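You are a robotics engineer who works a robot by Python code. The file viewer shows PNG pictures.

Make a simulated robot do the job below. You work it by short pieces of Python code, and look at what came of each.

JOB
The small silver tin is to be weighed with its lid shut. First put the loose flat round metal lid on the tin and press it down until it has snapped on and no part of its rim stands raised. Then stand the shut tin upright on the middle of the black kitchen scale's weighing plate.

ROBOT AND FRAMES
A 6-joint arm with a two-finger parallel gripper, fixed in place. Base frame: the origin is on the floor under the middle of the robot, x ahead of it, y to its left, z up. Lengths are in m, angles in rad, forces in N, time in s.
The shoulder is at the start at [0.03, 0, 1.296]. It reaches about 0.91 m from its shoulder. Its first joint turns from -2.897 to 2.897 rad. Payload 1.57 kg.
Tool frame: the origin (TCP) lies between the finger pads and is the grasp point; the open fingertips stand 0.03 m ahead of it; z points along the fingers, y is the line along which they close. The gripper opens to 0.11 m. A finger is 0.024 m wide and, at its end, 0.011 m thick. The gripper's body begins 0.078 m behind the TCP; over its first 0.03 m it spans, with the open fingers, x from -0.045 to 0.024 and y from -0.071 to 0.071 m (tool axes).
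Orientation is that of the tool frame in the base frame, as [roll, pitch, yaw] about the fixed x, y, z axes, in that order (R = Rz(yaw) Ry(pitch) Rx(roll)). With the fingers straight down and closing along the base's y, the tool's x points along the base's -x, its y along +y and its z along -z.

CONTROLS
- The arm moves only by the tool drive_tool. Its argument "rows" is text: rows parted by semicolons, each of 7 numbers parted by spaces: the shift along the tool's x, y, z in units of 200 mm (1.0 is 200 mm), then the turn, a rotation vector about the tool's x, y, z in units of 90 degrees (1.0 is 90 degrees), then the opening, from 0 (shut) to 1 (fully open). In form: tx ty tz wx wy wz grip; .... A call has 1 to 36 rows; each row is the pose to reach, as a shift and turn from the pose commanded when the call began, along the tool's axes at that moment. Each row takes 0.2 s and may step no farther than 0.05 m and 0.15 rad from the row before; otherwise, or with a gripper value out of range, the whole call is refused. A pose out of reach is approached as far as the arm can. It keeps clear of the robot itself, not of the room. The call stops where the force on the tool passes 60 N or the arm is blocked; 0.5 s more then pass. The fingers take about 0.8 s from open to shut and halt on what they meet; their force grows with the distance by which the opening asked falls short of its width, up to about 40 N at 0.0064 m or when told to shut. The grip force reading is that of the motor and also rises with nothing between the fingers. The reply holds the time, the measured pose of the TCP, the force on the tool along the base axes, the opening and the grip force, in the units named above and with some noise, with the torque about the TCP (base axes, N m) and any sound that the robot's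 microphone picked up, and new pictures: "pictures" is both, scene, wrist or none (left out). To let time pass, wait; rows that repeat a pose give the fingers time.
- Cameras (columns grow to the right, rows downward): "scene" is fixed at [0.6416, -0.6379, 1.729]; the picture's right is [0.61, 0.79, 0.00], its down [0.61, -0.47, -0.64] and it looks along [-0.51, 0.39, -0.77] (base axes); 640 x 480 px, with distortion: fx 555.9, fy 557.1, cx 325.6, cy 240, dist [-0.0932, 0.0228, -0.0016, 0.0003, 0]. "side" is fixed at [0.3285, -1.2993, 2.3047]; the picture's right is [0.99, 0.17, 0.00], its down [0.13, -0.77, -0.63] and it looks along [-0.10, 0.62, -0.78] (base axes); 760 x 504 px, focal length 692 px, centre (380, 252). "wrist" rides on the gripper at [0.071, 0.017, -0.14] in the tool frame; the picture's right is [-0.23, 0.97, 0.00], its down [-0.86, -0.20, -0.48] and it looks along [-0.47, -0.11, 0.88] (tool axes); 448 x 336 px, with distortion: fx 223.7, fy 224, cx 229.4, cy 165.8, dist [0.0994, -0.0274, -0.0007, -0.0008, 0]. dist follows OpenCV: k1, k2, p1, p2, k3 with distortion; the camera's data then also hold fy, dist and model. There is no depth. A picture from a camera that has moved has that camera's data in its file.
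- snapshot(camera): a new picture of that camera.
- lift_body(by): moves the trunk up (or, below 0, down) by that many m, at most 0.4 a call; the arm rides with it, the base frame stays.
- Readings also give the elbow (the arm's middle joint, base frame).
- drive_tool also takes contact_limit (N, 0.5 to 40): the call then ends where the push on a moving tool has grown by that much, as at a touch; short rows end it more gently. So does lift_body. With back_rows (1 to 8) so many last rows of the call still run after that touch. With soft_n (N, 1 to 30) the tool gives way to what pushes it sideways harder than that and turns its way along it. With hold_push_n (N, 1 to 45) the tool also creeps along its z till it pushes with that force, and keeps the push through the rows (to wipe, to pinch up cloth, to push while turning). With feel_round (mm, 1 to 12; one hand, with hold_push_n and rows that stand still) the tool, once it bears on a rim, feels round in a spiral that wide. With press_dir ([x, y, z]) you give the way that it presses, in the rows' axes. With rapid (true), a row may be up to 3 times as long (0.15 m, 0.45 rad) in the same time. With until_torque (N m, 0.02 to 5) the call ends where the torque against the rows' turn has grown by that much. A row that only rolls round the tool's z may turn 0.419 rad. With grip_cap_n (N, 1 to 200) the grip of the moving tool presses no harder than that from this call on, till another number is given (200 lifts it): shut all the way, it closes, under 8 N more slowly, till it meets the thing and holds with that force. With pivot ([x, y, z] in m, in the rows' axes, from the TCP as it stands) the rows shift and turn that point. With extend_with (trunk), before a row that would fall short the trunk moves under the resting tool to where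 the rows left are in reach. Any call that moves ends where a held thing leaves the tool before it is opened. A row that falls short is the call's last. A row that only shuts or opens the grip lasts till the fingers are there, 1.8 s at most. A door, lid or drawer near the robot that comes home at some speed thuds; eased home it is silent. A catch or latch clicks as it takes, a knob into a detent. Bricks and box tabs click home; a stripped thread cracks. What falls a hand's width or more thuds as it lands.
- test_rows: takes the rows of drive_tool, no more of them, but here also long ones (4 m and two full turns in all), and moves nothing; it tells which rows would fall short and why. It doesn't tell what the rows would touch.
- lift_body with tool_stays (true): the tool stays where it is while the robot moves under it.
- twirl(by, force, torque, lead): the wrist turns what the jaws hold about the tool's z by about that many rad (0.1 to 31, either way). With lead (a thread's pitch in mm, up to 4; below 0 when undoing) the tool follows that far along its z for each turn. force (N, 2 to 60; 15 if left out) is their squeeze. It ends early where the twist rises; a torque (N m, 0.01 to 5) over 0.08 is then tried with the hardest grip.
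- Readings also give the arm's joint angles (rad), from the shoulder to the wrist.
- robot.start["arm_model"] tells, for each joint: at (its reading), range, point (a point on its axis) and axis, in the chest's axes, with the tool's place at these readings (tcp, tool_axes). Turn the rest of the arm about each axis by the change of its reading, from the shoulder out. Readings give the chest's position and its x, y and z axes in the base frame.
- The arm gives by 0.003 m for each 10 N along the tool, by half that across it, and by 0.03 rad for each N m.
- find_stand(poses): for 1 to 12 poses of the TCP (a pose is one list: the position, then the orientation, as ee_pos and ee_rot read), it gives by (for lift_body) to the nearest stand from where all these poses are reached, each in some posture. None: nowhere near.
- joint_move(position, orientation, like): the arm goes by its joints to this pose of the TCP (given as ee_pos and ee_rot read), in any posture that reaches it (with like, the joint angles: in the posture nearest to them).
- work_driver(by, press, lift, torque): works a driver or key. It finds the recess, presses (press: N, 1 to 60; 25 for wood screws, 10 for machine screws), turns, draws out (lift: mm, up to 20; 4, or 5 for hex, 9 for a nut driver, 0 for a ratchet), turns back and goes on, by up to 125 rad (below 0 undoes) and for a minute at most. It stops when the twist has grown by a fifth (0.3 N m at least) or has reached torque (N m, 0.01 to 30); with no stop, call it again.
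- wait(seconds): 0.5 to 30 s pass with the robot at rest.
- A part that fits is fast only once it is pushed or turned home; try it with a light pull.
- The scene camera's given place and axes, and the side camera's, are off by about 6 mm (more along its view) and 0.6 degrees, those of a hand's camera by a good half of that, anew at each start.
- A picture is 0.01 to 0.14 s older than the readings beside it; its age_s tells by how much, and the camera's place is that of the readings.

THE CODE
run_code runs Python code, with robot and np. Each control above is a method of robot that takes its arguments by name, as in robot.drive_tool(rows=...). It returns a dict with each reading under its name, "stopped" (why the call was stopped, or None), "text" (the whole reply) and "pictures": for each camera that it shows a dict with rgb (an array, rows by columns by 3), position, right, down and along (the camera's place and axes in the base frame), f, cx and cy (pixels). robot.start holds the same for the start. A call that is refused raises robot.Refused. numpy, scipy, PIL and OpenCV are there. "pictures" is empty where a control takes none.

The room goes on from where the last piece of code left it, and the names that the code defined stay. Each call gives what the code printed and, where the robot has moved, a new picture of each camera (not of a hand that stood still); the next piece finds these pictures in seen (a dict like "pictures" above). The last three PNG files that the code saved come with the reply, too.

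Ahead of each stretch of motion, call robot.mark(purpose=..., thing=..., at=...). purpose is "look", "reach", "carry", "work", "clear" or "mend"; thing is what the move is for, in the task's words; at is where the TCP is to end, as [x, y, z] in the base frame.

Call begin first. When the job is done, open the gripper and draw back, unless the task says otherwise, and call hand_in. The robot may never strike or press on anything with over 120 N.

Request:
begin()

```text
The code runs in /workdir/runs/start0.
time: 0.0
ee_pos: [-0.0863, -0.3665, 1.2513]
ee_rot: [-3.141, 0.0, 3.141]
contact_force: [0.0, 0.3, -0.4]
torque: [0.0, 0.01, 0.0]
width: 0.1098
grasp_force: 0.0
joint angles: [1.878, 0.171, 0.0, 1.944, -0.332, 1.204, -2.21]
elbow: [0.0006, -0.0934, 1.6258]
trunk travel left (down, up): [-0.289, 0.301]
chest position: [0.0, -0.0008, 1.2956]
chest axes: [[1.0, 0.0, 0.0], [0.0, 1.0, 0.0], [0.0, 0.0, 1.0]]
at 0 s; pictures: scene, wrist, side
```

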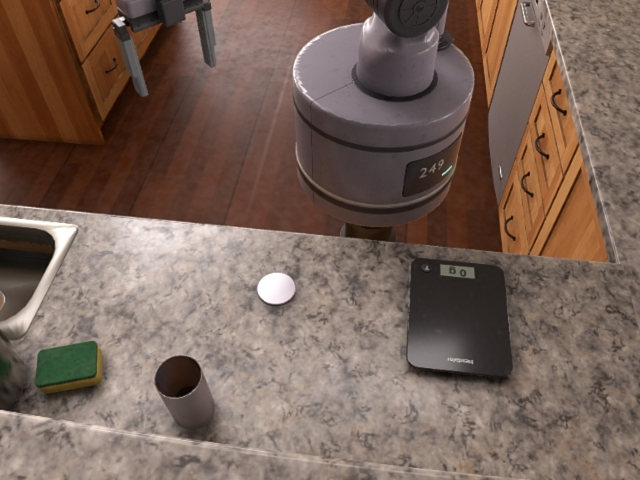

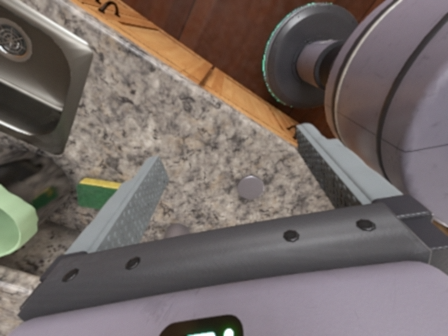

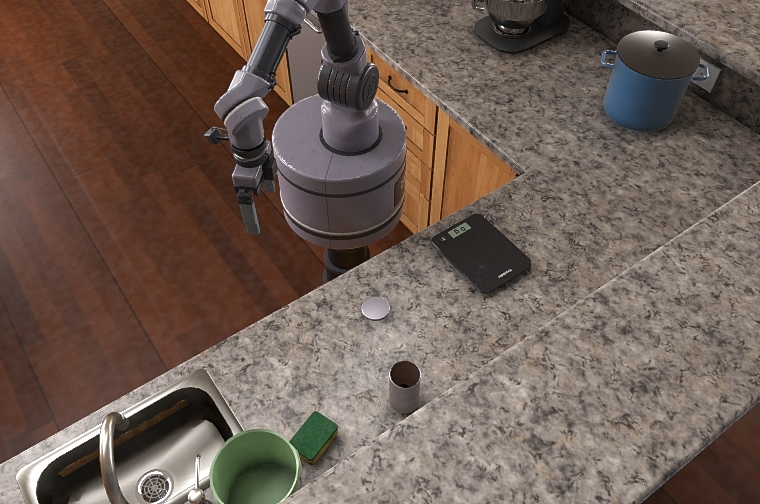

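```python
import cv2, json
from PIL import Image
S=robot.start
for k,v in S.items():
    if k!='pictures': print(k,v)
for c,p in S['pictures'].items():
    print(c,{k:v for k,v in p.items() if k!='rgb'},p['rgb'].shape)
def crop(p,x0,y0,x1,y1,s,name):
    im=Image.fromarray(p['rgb'][y0:y1,x0:x1]).resize(((x1-x0)*s,(y1-y0)*s),Image.BICUBIC); im.save(name)
crop(S['pictures']['scene'],130,250,330,450,5,'a.png')
crop(S['pictures']['side'],330,280,470,430,7,'b.png')
crop(S['pictures']['scene'],390,240,530,390,7,'c.png')
```

```text
stopped None
text time: 0.0
ee_pos: [-0.0863, -0.3665, 1.2513]
ee_rot: [-3.141, 0.0, 3.141]
contact_force: [0.0, 0.3, -0.4]
torque: [0.0, 0.01, 0.0]
width: 0.1098
grasp_force: 0.0
joint angles: [1.878, 0.171, 0.0, 1.944, -0.332, 1.204, -2.21]
elbow: [0.0006, -0.0934, 1.6258]
trunk travel left (down, up): [-0.289, 0.301]
chest position: [0.0, -0.0008, 1.2956]
chest axes: [[1.0, 0.0, 0.0], [0.0, 1.0, 0.0], [0.0, 0.0, 1.0]]
time 0.0
ee_pos [-0.0863, -0.3665, 1.2513]
ee_rot [-3.141, 0.0, 3.141]
contact_force [0.0, 0.3, -0.4]
torque [0.0, 0.01, 0.0]
width 0.1098
grasp_force 0.0
joint angles [1.878, 0.171, 0.0, 1.944, -0.332, 1.204, -2.21]
elbow [0.0006, -0.0934, 1.6258]
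trunk travel left (down, up) [-0.289, 0.301]
chest position [0.0, -0.0008, 1.2956]
chest axes [[1.0, 0.0, 0.0], [0.0, 1.0, 0.0], [0.0, 0.0, 1.0]]
arm_model {'at': [1.87867, 0.17157, 0.0, 1.94517, -0.33091, 1.20375, -2.20976], 'range': [[-2.86234, 2.86234], [-1.46608, 2.05949], [0.0, 0.0], [0.03491, 2.56563], [-2.86234, 2.86234], [-2.86234, 2.86234], [-3.00197, 3.00197]], 'point': [[0.03, 0.0, -0.1619], [0.03, 0.0, 0.0], [0.0247, -0.0168, 0.1014], [0.0013, -0.0901, 0.3319], [-0.0307, -0.1908, 0.3105], [-0.0865, -0.3662, 0.1986], [-0.0865, -0.3662, 0.1286]], 'axis': [[0.0, 0.0, -1.0], [0.953, -0.3031, 0.0], [0.0, 0.0, 0.0], [0.953, -0.3031, 0.0], [-0.259, -0.8145, -0.5192], [0.6952, -0.5164, -0.5001], [0.0, 0.0, -1.0]], 'slides': [False, False, False, False, False, False, False], 'tcp': [-0.0865, -0.3662, -0.0444], 'tool_axes': [[-1.0, 0.0, 0.0], [0.0, 1.0, 0.0], [0.0, 0.0, -1.0]]}
scene {'position': array([ 0.6416, -0.6379,  1.729 ]), 'right': array([0.6137, 0.7896, 0.    ]), 'down': array([ 0.6068, -0.4716, -0.6399]), 'along': array([-0.5053,  0.3927, -0.7685]), 'f': 555.9, 'cx': 325.6, 'cy': 240.0, 'fy': 557.1, 'dist': array([-0.0932,  0.0228, -0.0016,  0.0003,  0.    ]), 'model': 'radial', 'age_s': 0.046} (480, 640, 3)
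wrist {'position': array([-0.1577, -0.3498,  1.3915]), 'right': array([ 2.270e-01,  9.739e-01, -4.000e-04]), 'down': array([ 0.8546, -0.199 ,  0.4795]), 'along': array([ 0.467 , -0.1091, -0.8775]), 'f': 223.7, 'cx': 229.4, 'cy': 165.8, 'fy': 224.0, 'dist': array([ 0.0994, -0.0274, -0.0007, -0.0008,  0.    ]), 'model': 'radial', 'age_s': 0.05} (336, 448, 3)
side {'position': array([ 0.3285, -1.2993,  2.3047]), 'right': array([0.986 , 0.1667, 0.    ]), 'down': array([ 0.1299, -0.7683, -0.6268]), 'along': array([-0.1045,  0.618 , -0.7792]), 'f': 692.4, 'cx': 380.0, 'cy': 252.0, 'age_s': 0.019} (504, 760, 3)
at 0 s; pictures: a.png, b.png, c.png
```

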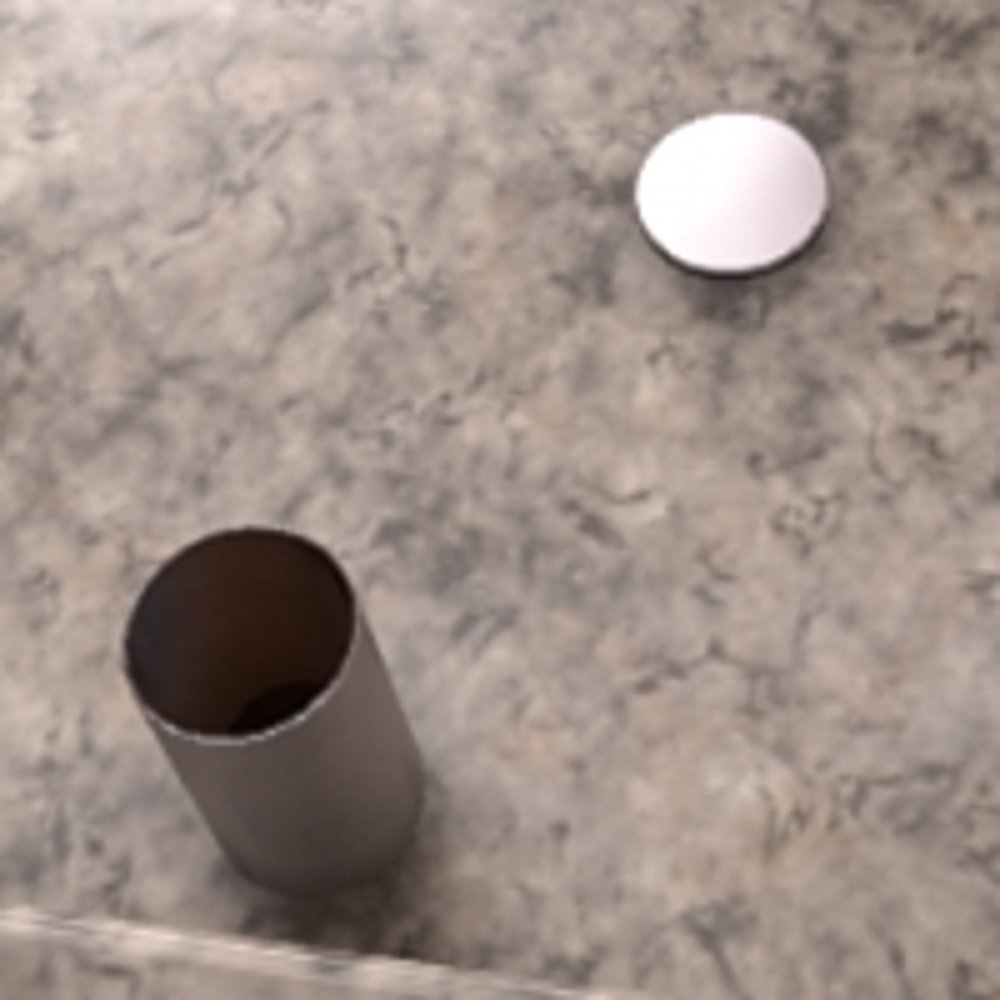

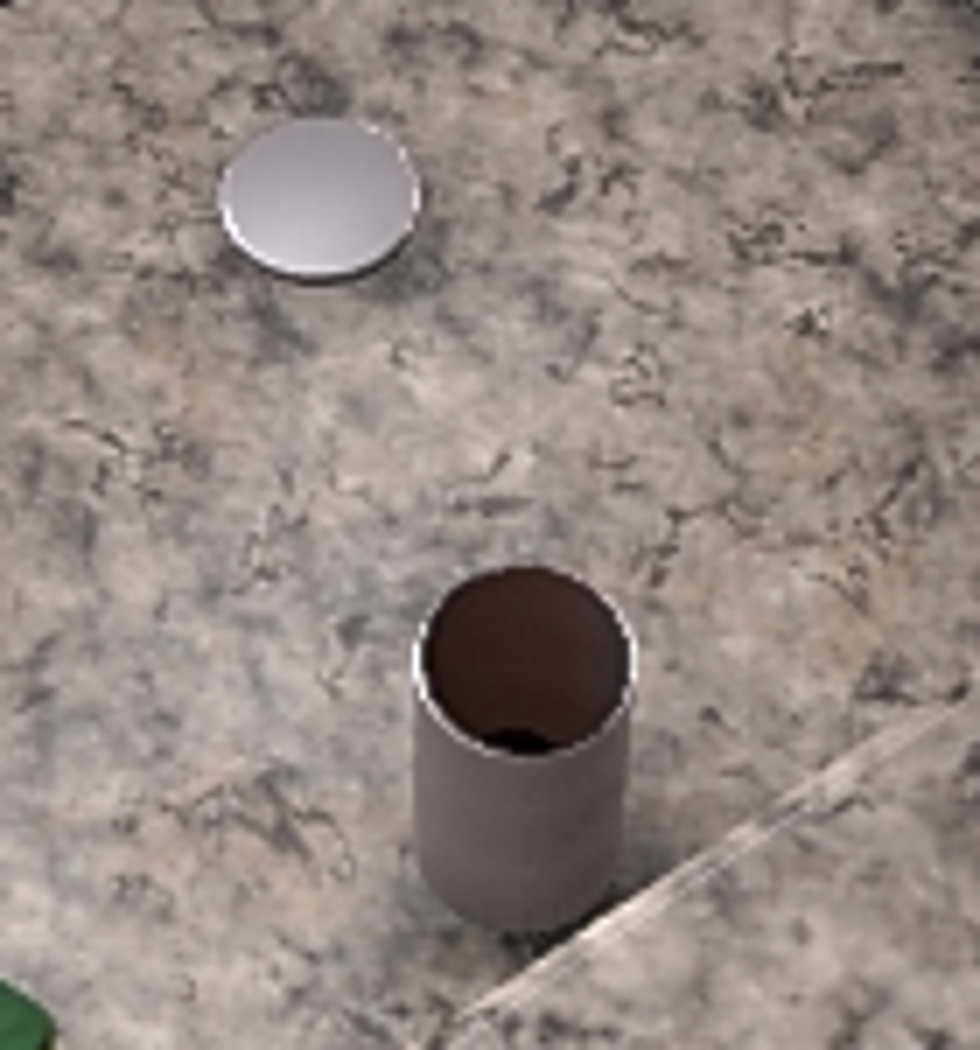

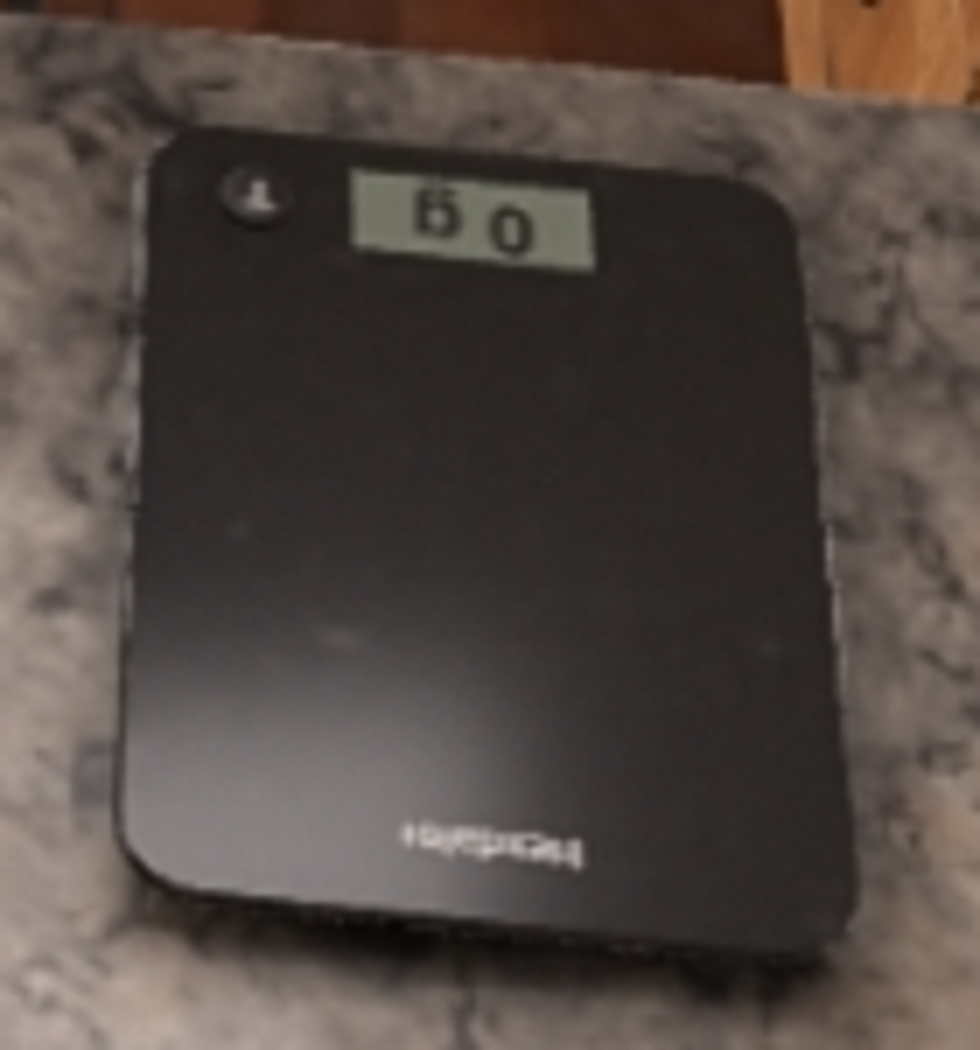

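```python
from scipy.spatial.transform import Rotation as Rot
from scipy.optimize import least_squares
def K(p): return np.array([[p['f'],0,p['cx']],[0,p.get('fy',p['f']),p['cy']],[0,0,1.]])
def D(p): return np.array(p.get('dist',np.zeros(5)),float)
def RC(p):
    M=np.array([p['right'],p['down'],p['along']],float).T
    u,s,vt=np.linalg.svd(M); return u@vt
def ray(p,uv):
    uv=np.array(uv,float).reshape(-1,1,2)
    n=cv2.undistortPoints(uv,K(p),D(p)).reshape(-1,2)
    d=np.c_[n,np.ones(len(n))]@RC(p).T
    return d/np.linalg.norm(d,axis=1,keepdims=True)
def proj(p,X):
    X=np.array(X,float).reshape(-1,3)
    Xc=(X-p['position'])@RC(p)
    uv,_=cv2.projectPoints(Xc,np.zeros(3),np.zeros(3),K(p),D(p))
    return uv.reshape(-1,2)
def onz(p,uv,z):
    d=ray(p,uv); t=(z-p['position'][2])/d[:,2]
    return p['position']+d*t[:,None]
def tri(obs):
    A=np.zeros((3,3));b=np.zeros(3)
    for p,uv in obs:
        d=ray(p,uv)[0];M=np.eye(3)-np.outer(d,d);A+=M;b+=M@p['position']
    X=np.linalg.solve(A,b)
    return X,[np.round(proj(p,X)[0]-uv,1) for p,uv in obs]
np.set_printoptions(precision=4,suppress=True,linewidth=150)
sc,sd,wr=[S['pictures'][k] for k in('scene','side','wrist')]
def cp(x0,y0,s,u,v): return np.array([x0+(u+.5)/s-.5,y0+(v+.5)/s-.5])
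lid_sc=cp(130,250,5,732,192);lid_sd=cp(330,280,7,320,197)
tin_sc=cp(130,250,5,240,633);tin_sd=cp(330,280,7,526,661)
print('lid',tri([(sc,lid_sc),(sd,lid_sd)]),tri([(sc,lid_sc),(sd,lid_sd),(wr,np.array([250,187.]))]))
print('tin',tri([(sc,tin_sc),(sd,tin_sd)]))
crop(sd,420,200,550,310,8,'a.png')
crop(wr,130,120,330,260,5,'b.png')
```

```text
lid (array([ 0.1577, -0.3733,  0.9335]), [array([-1.3,  4.5]), array([-1.2, -3.2])]) (array([ 0.1568, -0.3718,  0.9312]), [array([-0.7,  4.5]), array([-1.4, -3.2]), array([-0.3,  0.1])])
tin (array([ 0.2578, -0.5957,  1.0347]), [array([-1. ,  5.1]), array([-1.7, -2.9])])
at 0 s; pictures: a.png, b.png
```

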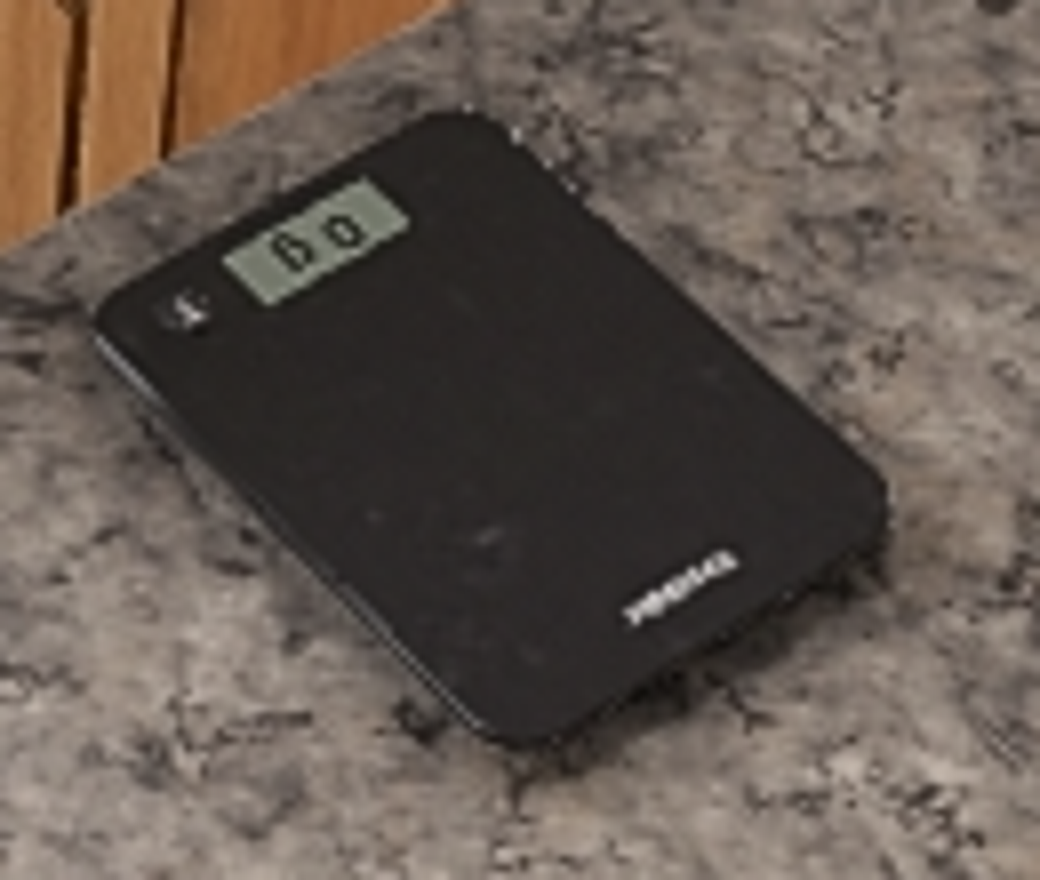

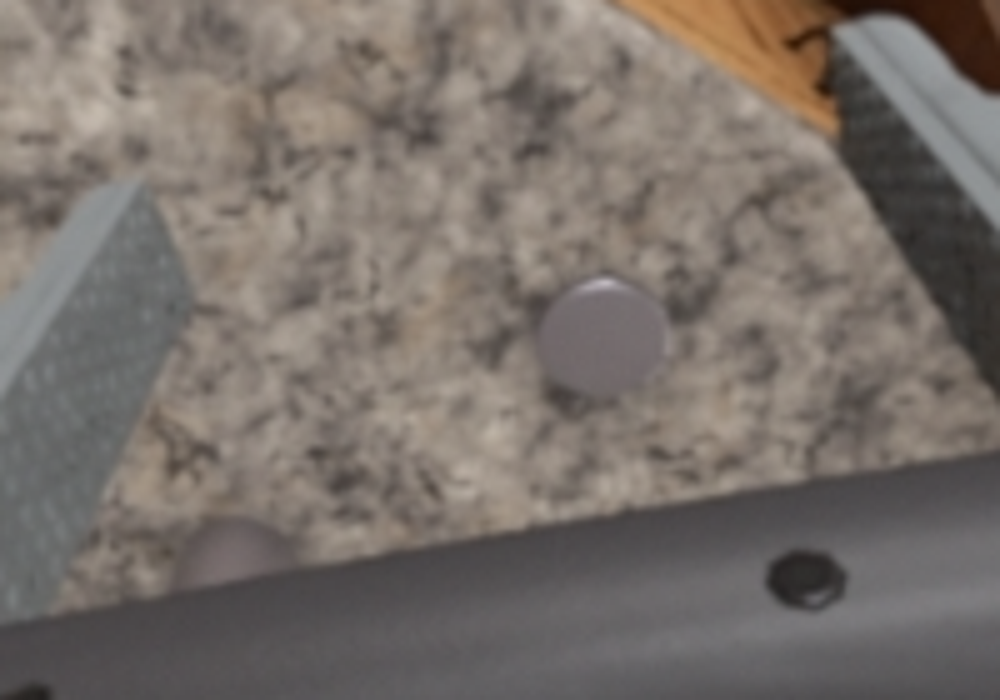

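```python
def ortho(p,z,x0,x1,y0,y1,res):
    xs=np.arange(x0,x1,res);ys=np.arange(y1,y0,-res)
    X,Y=np.meshgrid(xs,ys);P=np.c_[X.ravel(),Y.ravel(),np.full(X.size,z)]
    Xc=(P-p['position'])@RC(p)
    x=Xc[:,0]/Xc[:,2];y=Xc[:,1]/Xc[:,2];r2=x*x+y*y;k1,k2,p1,p2,k3=D(p)
    f=1+k1*r2+k2*r2**2+k3*r2**3
    xd=x*f+2*p1*x*y+p2*(r2+2*x*x);yd=y*f+p1*(r2+2*y*y)+2*p2*x*y
    k=K(p);u=k[0,0]*xd+k[0,2];v=k[1,1]*yd+k[1,2]
    bad=(Xc[:,2]<=0)|(r2>2.2);u[bad]=-10;v[bad]=-10
    return cv2.remap(p['rgb'],u.reshape(X.shape).astype(np.float32),v.reshape(X.shape).astype(np.float32),cv2.INTER_CUBIC)
box=(-0.25,0.75,-0.9,0.2,0.001)
for n,p in zip('abc',(sc,sd,wr)): Image.fromarray(ortho(p,0.92,*box)).save(n+'.png')
```

```text
at 0 s; pictures: a.png, b.png, c.png
```

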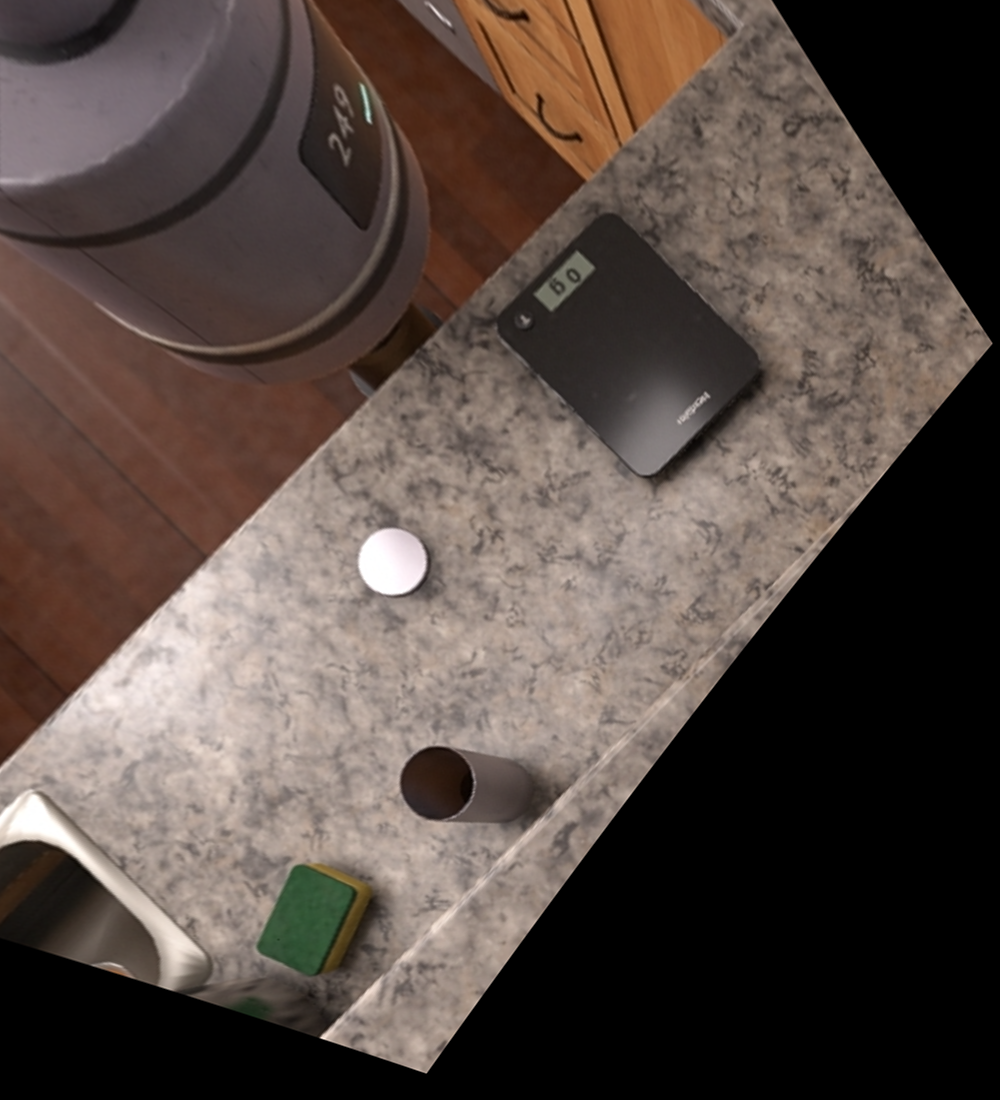

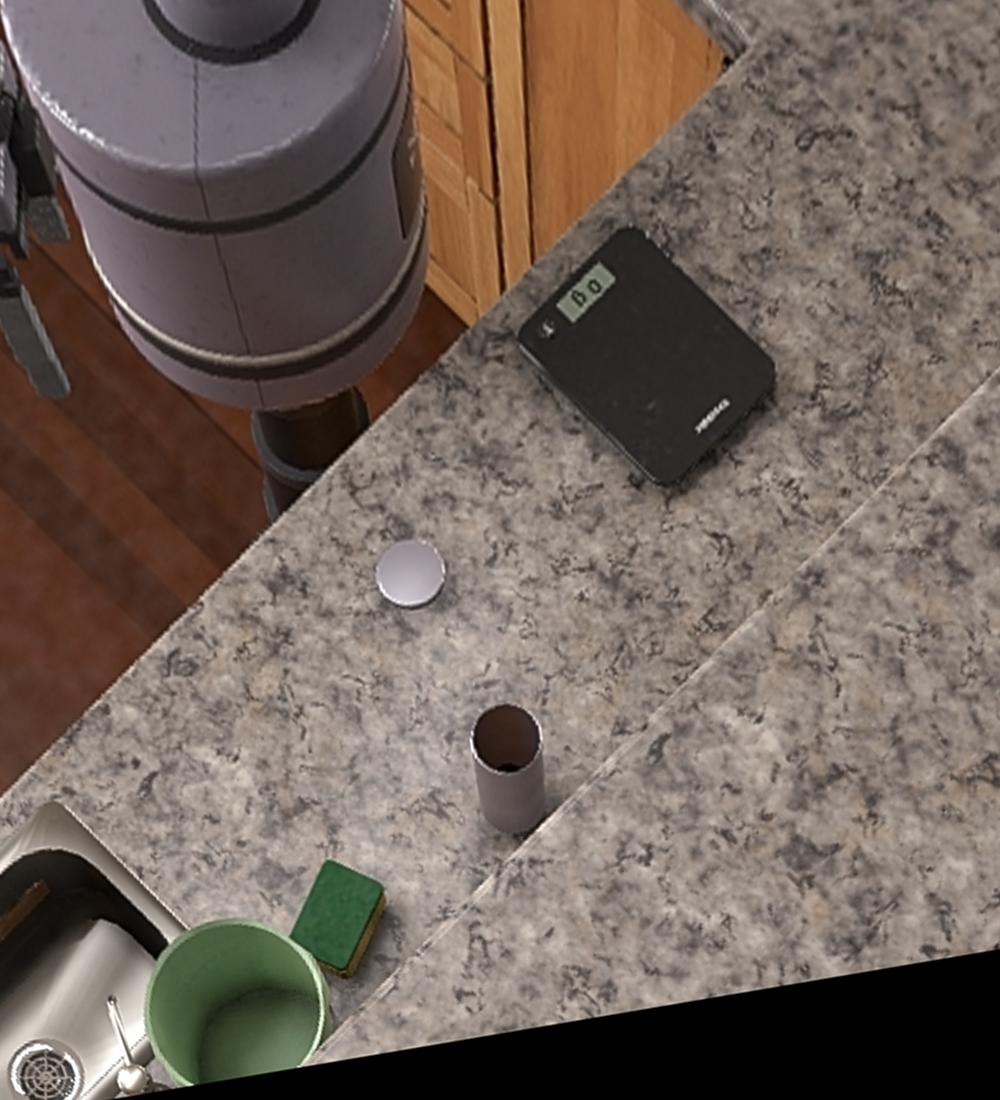

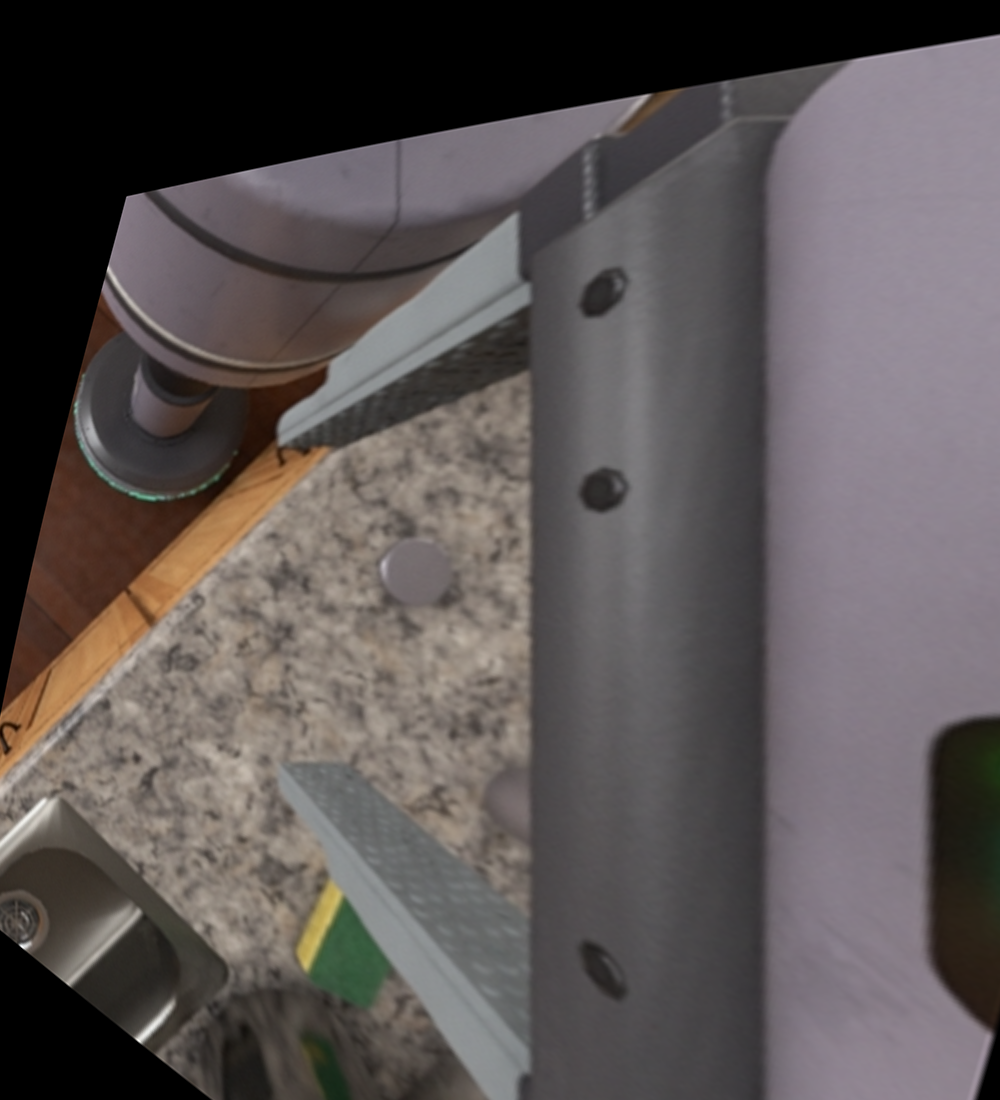

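```python
def gray(im,s1=1.0,s2=10):
    g=cv2.cvtColor(im,cv2.COLOR_RGB2GRAY).astype(np.float32)
    return cv2.GaussianBlur(g,(0,0),s1)-cv2.GaussianBlur(g,(0,0),s2)
def match(pa,pb,z,pts,half=22,search=30,thr=0.7,res=0.001,s1=1.2):
    out=[]
    x0,x1,y0,y1=-0.25,0.8,-0.9,0.25
    oa=ortho(pa,z,x0,x1,y0,y1,res);ob=ortho(pb,z,x0,x1,y0,y1,res)
    A=gray(oa,s1);B=gray(ob,s1)
    for x,y in pts:
        c=int(round((x-x0)/res));r=int(round((y1-y)/res));m=half+search
        if r-m<0 or c-m<0 or r+m>=A.shape[0] or c+m>=A.shape[1]: continue
        if oa[r-half:r+half+1,c-half:c+half+1].sum(2).min()==0: continue
        T=A[r-half:r+half+1,c-half:c+half+1];W=B[r-m:r+m+1,c-m:c+m+1]
        Rr=cv2.matchTemplate(W,T,cv2.TM_CCOEFF_NORMED);_,mx,_,(j,i)=cv2.minMaxLoc(Rr)
        if mx<thr or i in(0,2*search) or j in(0,2*search): continue
        dj=.5*(Rr[i,j-1]-Rr[i,j+1])/(Rr[i,j-1]-2*mx+Rr[i,j+1]);di=.5*(Rr[i-1,j]-Rr[i+1,j])/(Rr[i-1,j]-2*mx+Rr[i+1,j])
        Pa=[x0+c*res,y1-r*res,z];Pb=[x0+(c+j-search+dj)*res,y1-(r+i-search+di)*res,z]
        out.append(np.r_[proj(pa,Pa)[0],proj(pb,Pb)[0],mx])
    return np.array(out).reshape(-1,5)
# counter sample points in the scene picture
mask=np.zeros((480,640),np.uint8)
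cv2.fillPoly(mask,[np.array([(100,230),(400,258),(620,282),(620,460),(480,458),(50,405),(45,330)])],1)
cv2.rectangle(mask,(390,240),(530,400),0,-1);cv2.circle(mask,(276,290),38,0,-1);cv2.rectangle(mask,(135,335),(260,450),0,-1);cv2.rectangle(mask,(15,325),(122,412),0,-1)
guv=np.array([(u,v) for u in range(0,640,14) for v in range(0,480,12) if mask[v,u]])
gp=onz(sc,guv,0.92)[:,:2]
m_sd=match(sc,sd,0.92,gp);m_w0=match(sc,wr,0.92,gp,s1=1.6)
print(len(gp),len(m_sd),len(m_w0))
def adj(p,d):
    q=dict(p);R=RC(p);R2=R@Rot.from_rotvec(d[3:6]).as_matrix()
    q['position']=p['position']+R@d[:3];q['right'],q['down'],q['along']=R2.T;return q
sig=np.r_[[.004,.004,.007],[.0065]*3,[.004,.004,.007],[.0065]*3,[.0022,.0022,.004],[.004]*3]
wviews=[(wr,m_w0)]
extra=[]
def resid(x,raw=False):
    a=adj(sc,x[:6]);b=adj(sd,x[6:12]);z=x[18]
    r=[(proj(b,onz(a,m_sd[:,:2],z))-m_sd[:,2:4]).ravel()/0.3]
    for p,m in wviews:
        w=adj(p,x[12:18]);r.append((onz(w,m[:,2:4],z)-onz(a,m[:,:2],z))[:,:2].ravel()/0.0007)
    for f in extra: r.append(f(x))
    if raw: return r
    r=np.concatenate(r);r=np.sign(r)*np.sqrt(2*np.log1p(r*r/2))
    return np.r_[r,x[:18]/sig]
x0=np.r_[np.zeros(18),0.92]
s0=least_squares(lambda x:np.r_[np.concatenate(resid(x,True)),x[:18]/sig],x0,loss='soft_l1',x_scale=0.01)
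sol=least_squares(resid,s0.x,x_scale=0.01);X=sol.x
print(X,np.sqrt(np.diag(np.linalg.inv(sol.jac.T@sol.jac))))
print([np.median(np.abs(r)) for r in resid(X,True)])
A,B,W=adj(sc,X[:6]),adj(sd,X[6:12]),adj(wr,X[12:18])
print('lid',tri([(A,lid_sc),(B,lid_sd)]))
print('tin',tri([(A,tin_sc),(B,tin_sd)]))
crop(sc,100,0,240,110,8,'a.png');crop(sd,200,120,300,245,8,'b.png')
```

```text
383 369 117
[-0.0016  0.0008 -0.0025 -0.0109  0.0023  0.0011  0.002  -0.0013  0.0028  0.0019 -0.0019  0.0024 -0.0001 -0.0004 -0.0005  0.0047 -0.0013 -0.0009
  0.9215] [0.0024 0.0026 0.0035 0.0012 0.0016 0.0019 0.0027 0.0024 0.0057 0.0009 0.0017 0.002  0.0019 0.0021 0.0026 0.0018 0.0016 0.0022 0.0035]
[np.float64(0.08095497006214222), np.float64(0.1861567009483835)]
lid (array([ 0.1586, -0.3716,  0.9262]), [array([-0. ,  0.1]), array([-0. , -0.1])])
tin (array([ 0.2601, -0.5968,  1.034 ]), [array([ 0., -0.]), array([0., 0.])])
at 0 s; pictures: a.png, b.png
```

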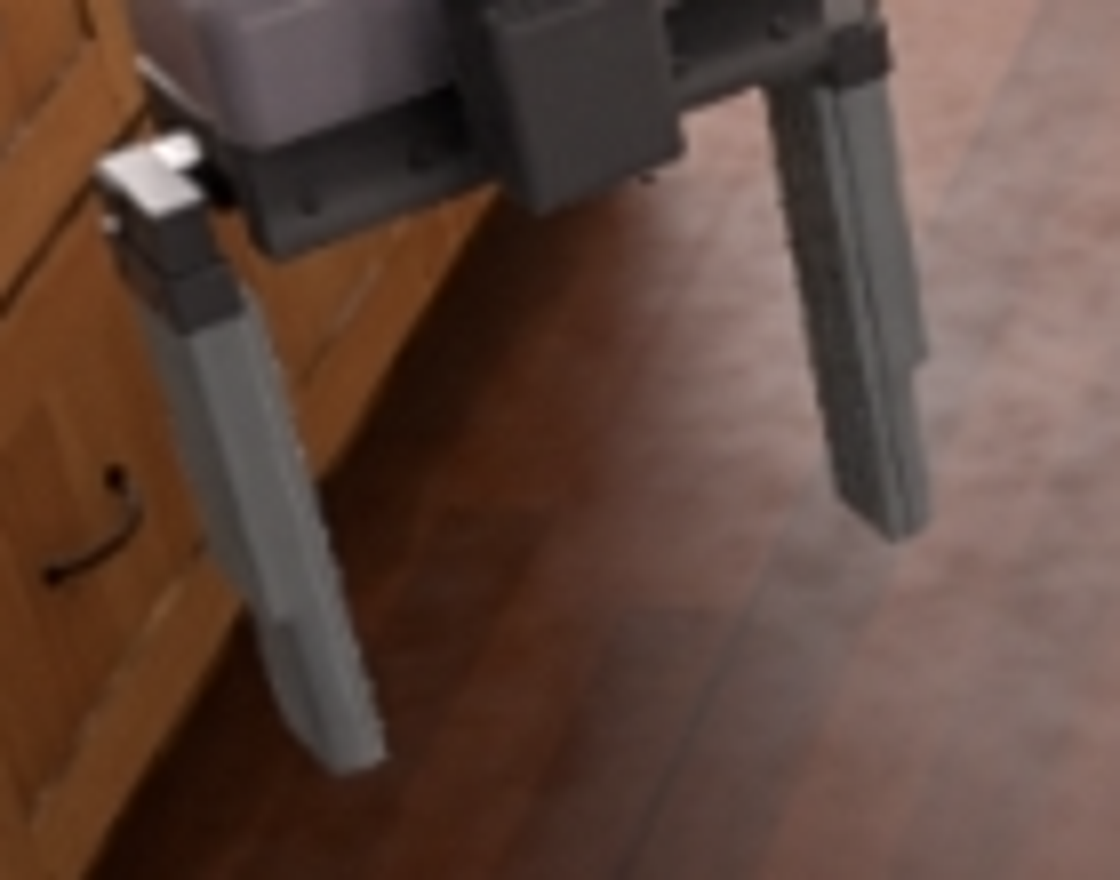

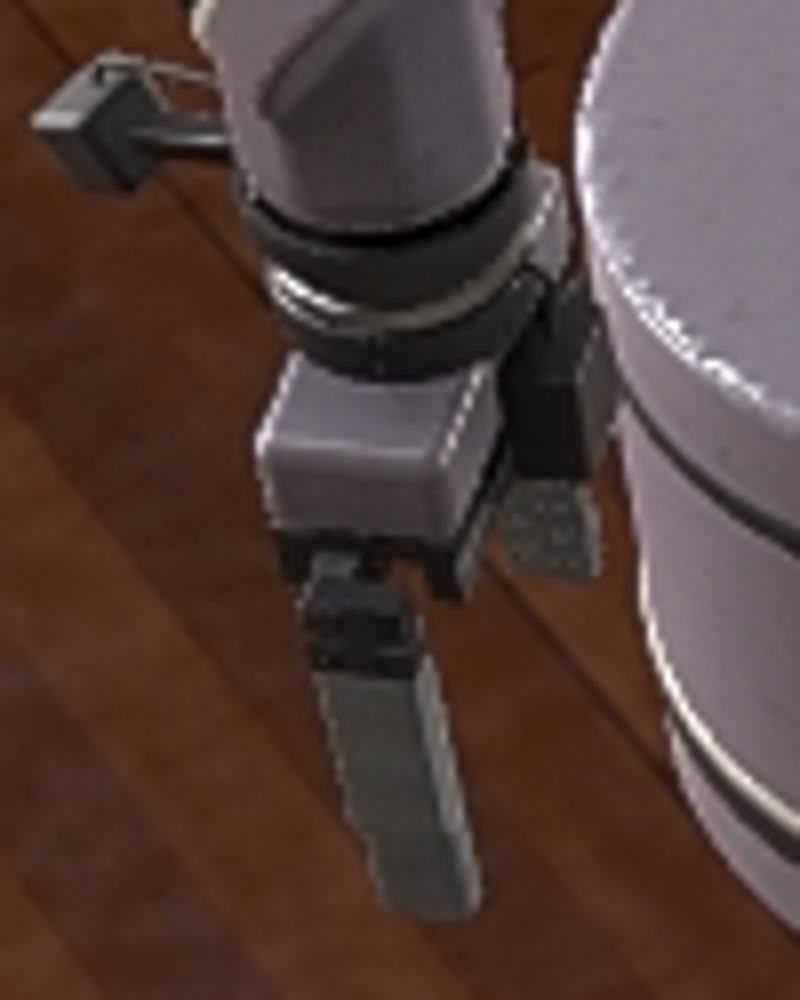

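```python
from PIL import ImageDraw
def Rm(r): return Rot.from_euler('xyz',r['ee_rot']).as_matrix()
def fing(r):
    R=Rm(r);t=np.array(r['ee_pos']);w=r['width']/2;L=[]
    for s in(1,-1):
        L.append(np.array([[-.012,s*w,-.03],[-.012,s*w,.03],[.012,s*w,.03],[.012,s*w,-.03]])@R.T+t)
        L.append(np.array([[-.012,s*w,.03],[-.012,s*(w+.011),.03],[.012,s*(w+.011),.03],[.012,s*w,.03]])@R.T+t)
    return L
def circ(c,r,n=72):
    a=np.linspace(0,2*np.pi,n+1);return np.array(c)+np.c_[r*np.cos(a),r*np.sin(a),0*a]
def over(p,x0,y0,x1,y1,s,name,lines=(),col=(255,0,0),gam=1.0):
    a=p['rgb'][y0:y1,x0:x1]
    if gam!=1: a=(255*(a/255.)**gam).astype(np.uint8)
    im=Image.fromarray(a).resize(((x1-x0)*s,(y1-y0)*s),Image.BICUBIC);d=ImageDraw.Draw(im)
    for L in lines:
        uv=(proj(p,L)-[x0,y0]+.5)*s-.5;d.line([tuple(q) for q in uv],fill=col,width=1)
    if name: im.save(name)
    return im
def sbs(ims,name):
    o=Image.new('RGB',(sum(i.width for i in ims),max(i.height for i in ims)));x=0
    for i in ims:o.paste(i,(x,0));x+=i.width
    o.save(name)
sbs([over(A,110,20,230,110,7,None,fing(S)),over(B,225,160,295,245,7,None,fing(S))],'a.png')
over(W,100,100,380,260,4,'b.png',fing(S))
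# averaged still pictures
def avg(cam,n=8):
    ps=[robot.snapshot(camera=cam)['pictures'][cam] for _ in range(n)]
    q=dict(ps[-1]);q['rgb']=np.round(np.mean([p['rgb'] for p in ps],0)).astype(np.uint8);return q
sbs([over(A,250,265,305,315,12,None),over(B,355,290,395,327,16,None)],'c.png')
```

```text
at 0 s; pictures: a.png, b.png, c.png
```

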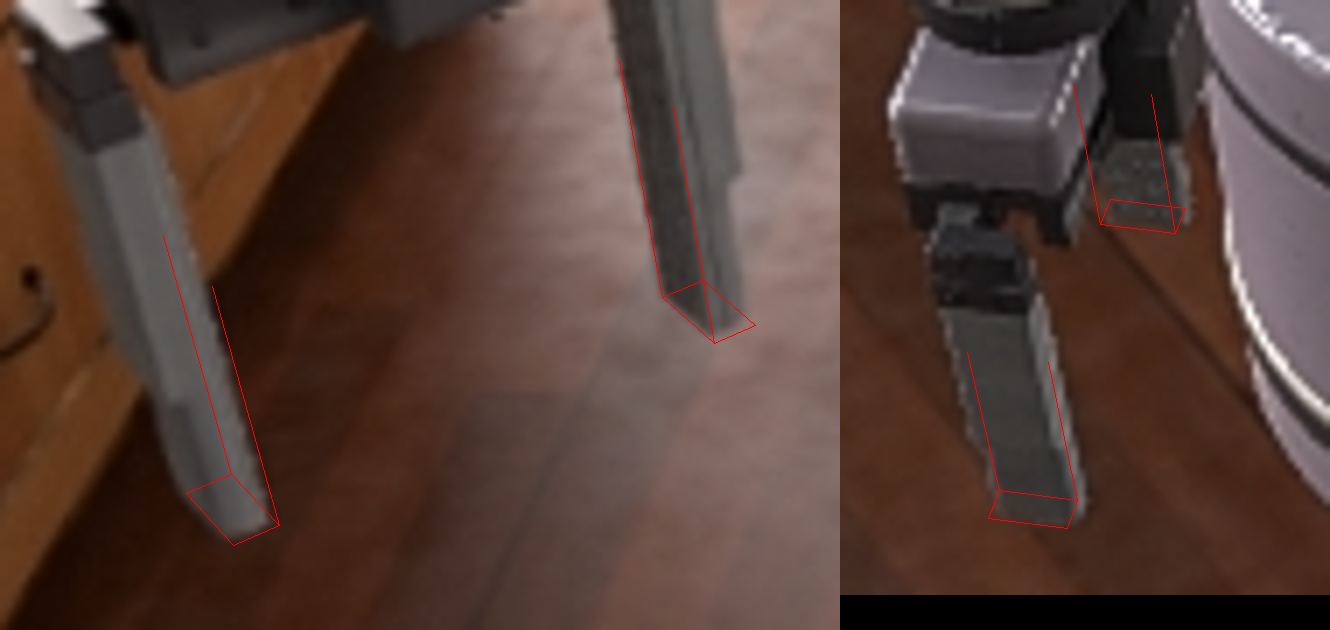

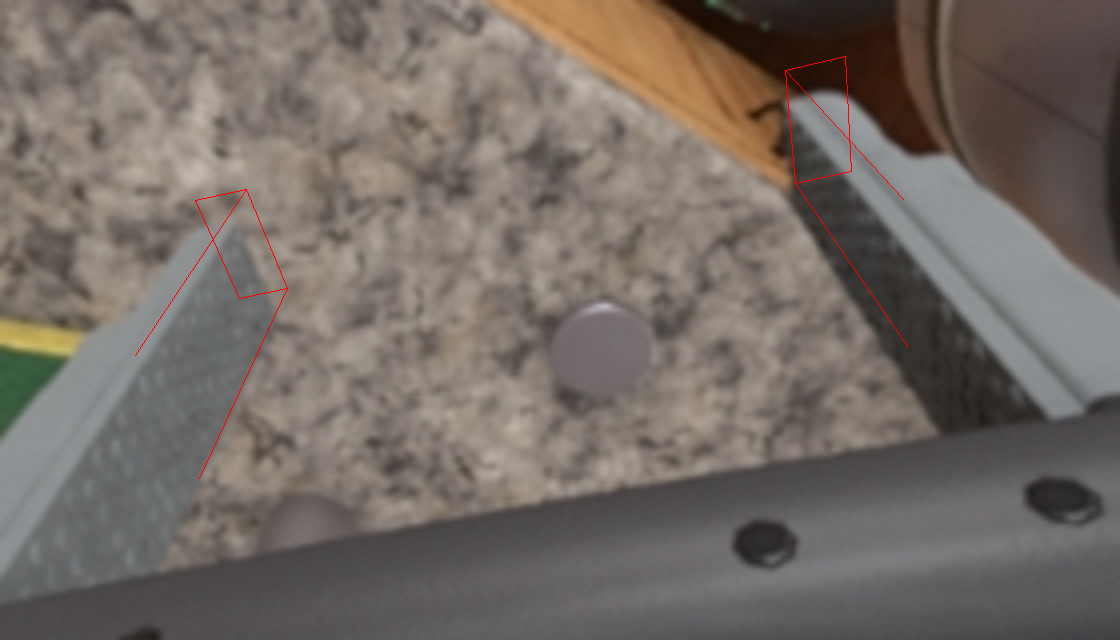

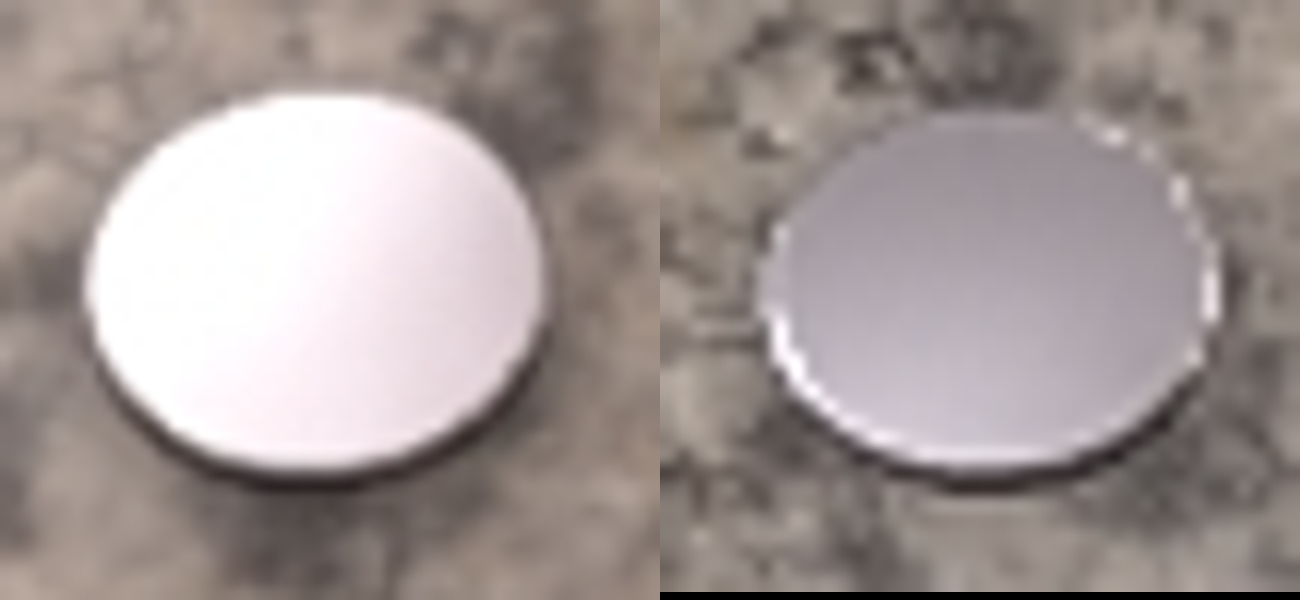

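```python
from scipy.ndimage import map_coordinates, gaussian_filter
def edgepts(p,c,r,span=0.004,sign=0,n=90,ang=None,sm=0.6):
    im=p['rgb'].astype(float);out=[]
    ims=[gaussian_filter(im[:,:,k],sm) for k in range(3)]
    for a in (np.linspace(0,2*np.pi,n,endpoint=False) if ang is None else ang):
        rs=np.linspace(r-span,r+span,61)
        uv=proj(p,np.array(c)+np.c_[rs*np.cos(a),rs*np.sin(a),0*rs])
        v=np.array([map_coordinates(i,[uv[:,1],uv[:,0]],order=3,prefilter=False,mode='nearest') for i in ims])
        g=np.gradient(v,axis=1);g=np.linalg.norm(g,axis=0) if sign==0 else sign*g.sum(0)
        i=np.argmax(g)
        if 0<i<60: out.append(uv[i])
    return np.array(out)
def fitc(obs,c,r,fixz=None):
    def f(x):
        z=x[2] if fixz is None else fixz
        return np.concatenate([np.linalg.norm(onz(p,e,z)[:,:2]-x[:2],axis=1)-x[3] for p,e in obs]+[[0 if fixz is None else x[2]-fixz]])
    s=least_squares(f,np.r_[c,r],loss='cauchy',f_scale=0.0004);return s.x,np.median(np.abs(s.fun))
lid=np.array([.1586,-.3716,.9262]);tin=np.array([.2601,-.5968,1.034])
L,e=fitc([(p,edgepts(p,lid,.034,sign=-1)) for p in(A,B)],lid,.034);print('lid',L,e)
T,e=fitc([(p,edgepts(p,tin,.031,sign=1)) for p in(A,B)],tin,.031);print('tin inner',T,e)
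ls=[circ(L[:3],L[3]),circ(L[:3]-[0,0,.006],L[3]),circ(T[:3],T[3]),circ(T[:3],.0325),circ([T[0],T[1],X[18]],.0325)]
sbs([over(A,250,265,305,315,12,None,ls),over(B,355,290,395,327,16,None,ls)],'a.png')
sbs([over(A,145,345,225,440,9,None,ls),over(B,380,352,430,420,12,None,ls)],'b.png')
# scale: display corners
dc_sc=[(351,168),(591,190),(596,273),(353,248)];dc_sd=[(220,257),(366,176),(412,224),(268,308)]
for a,b in zip(dc_sc,dc_sd): print(tri([(A,cp(390,240,7,*a)),(B,cp(420,200,8,*b))]))
# ledge edge
for z in (1.0,1.05,1.1,1.15,1.2):
    a=onz(A,[(0,411),(130,433),(250,449),(440,471)],z)[:,:2];b=onz(B,[(300,487),(420,408),(600,288),(755,183)],z)[:,:2]
    d=b[-1]-b[0];d/=np.linalg.norm(d);n=np.array([d[1],-d[0]]);print(z,d,a@n,b@n,T[:2]@n)
sbs([Image.fromarray(ortho(p,0.94,.24,.56,-.32,0.0,.0005)) for p in(A,B)],'c.png')
```

```text
lid [ 0.1575 -0.3711  0.9262  0.0331] 0.0003577460811083205
tin inner [ 0.2598 -0.5965  1.0352  0.0309] 0.0002797120443079476
(array([ 0.3035, -0.1174,  0.9412]), [array([ 0. , -0.1]), array([0., 0.])])
(array([ 0.3468, -0.0751,  0.942 ]), [array([-0. ,  0.1]), array([-0. , -0.1])])
(array([ 0.3636, -0.0901,  0.938 ]), [array([ 0., -0.]), array([0., 0.])])
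(array([ 0.3208, -0.1338,  0.9389]), [array([-0.1,  0.2]), array([-0. , -0.1])])
1.0 [0.7092 0.705 ] [0.6805 0.682  0.6802 0.6782] [0.6709 0.673  0.6738 0.6709] 0.6061642872376195
1.05 [0.7092 0.705 ] [0.696  0.6974 0.6957 0.6939] [0.6893 0.6914 0.6921 0.6893] 0.6061642872376195
1.1 [0.7092 0.705 ] [0.7115 0.7128 0.7112 0.7096] [0.7078 0.7097 0.7105 0.7078] 0.6061642872376195
1.15 [0.7092 0.705 ] [0.727  0.7282 0.7268 0.7252] [0.7263 0.7281 0.7288 0.7263] 0.6061642872376195
1.2 [0.7092 0.705 ] [0.7426 0.7436 0.7423 0.7409] [0.7447 0.7465 0.7472 0.7447] 0.6061642872376195
at 0 s; pictures: a.png, b.png, c.png
```

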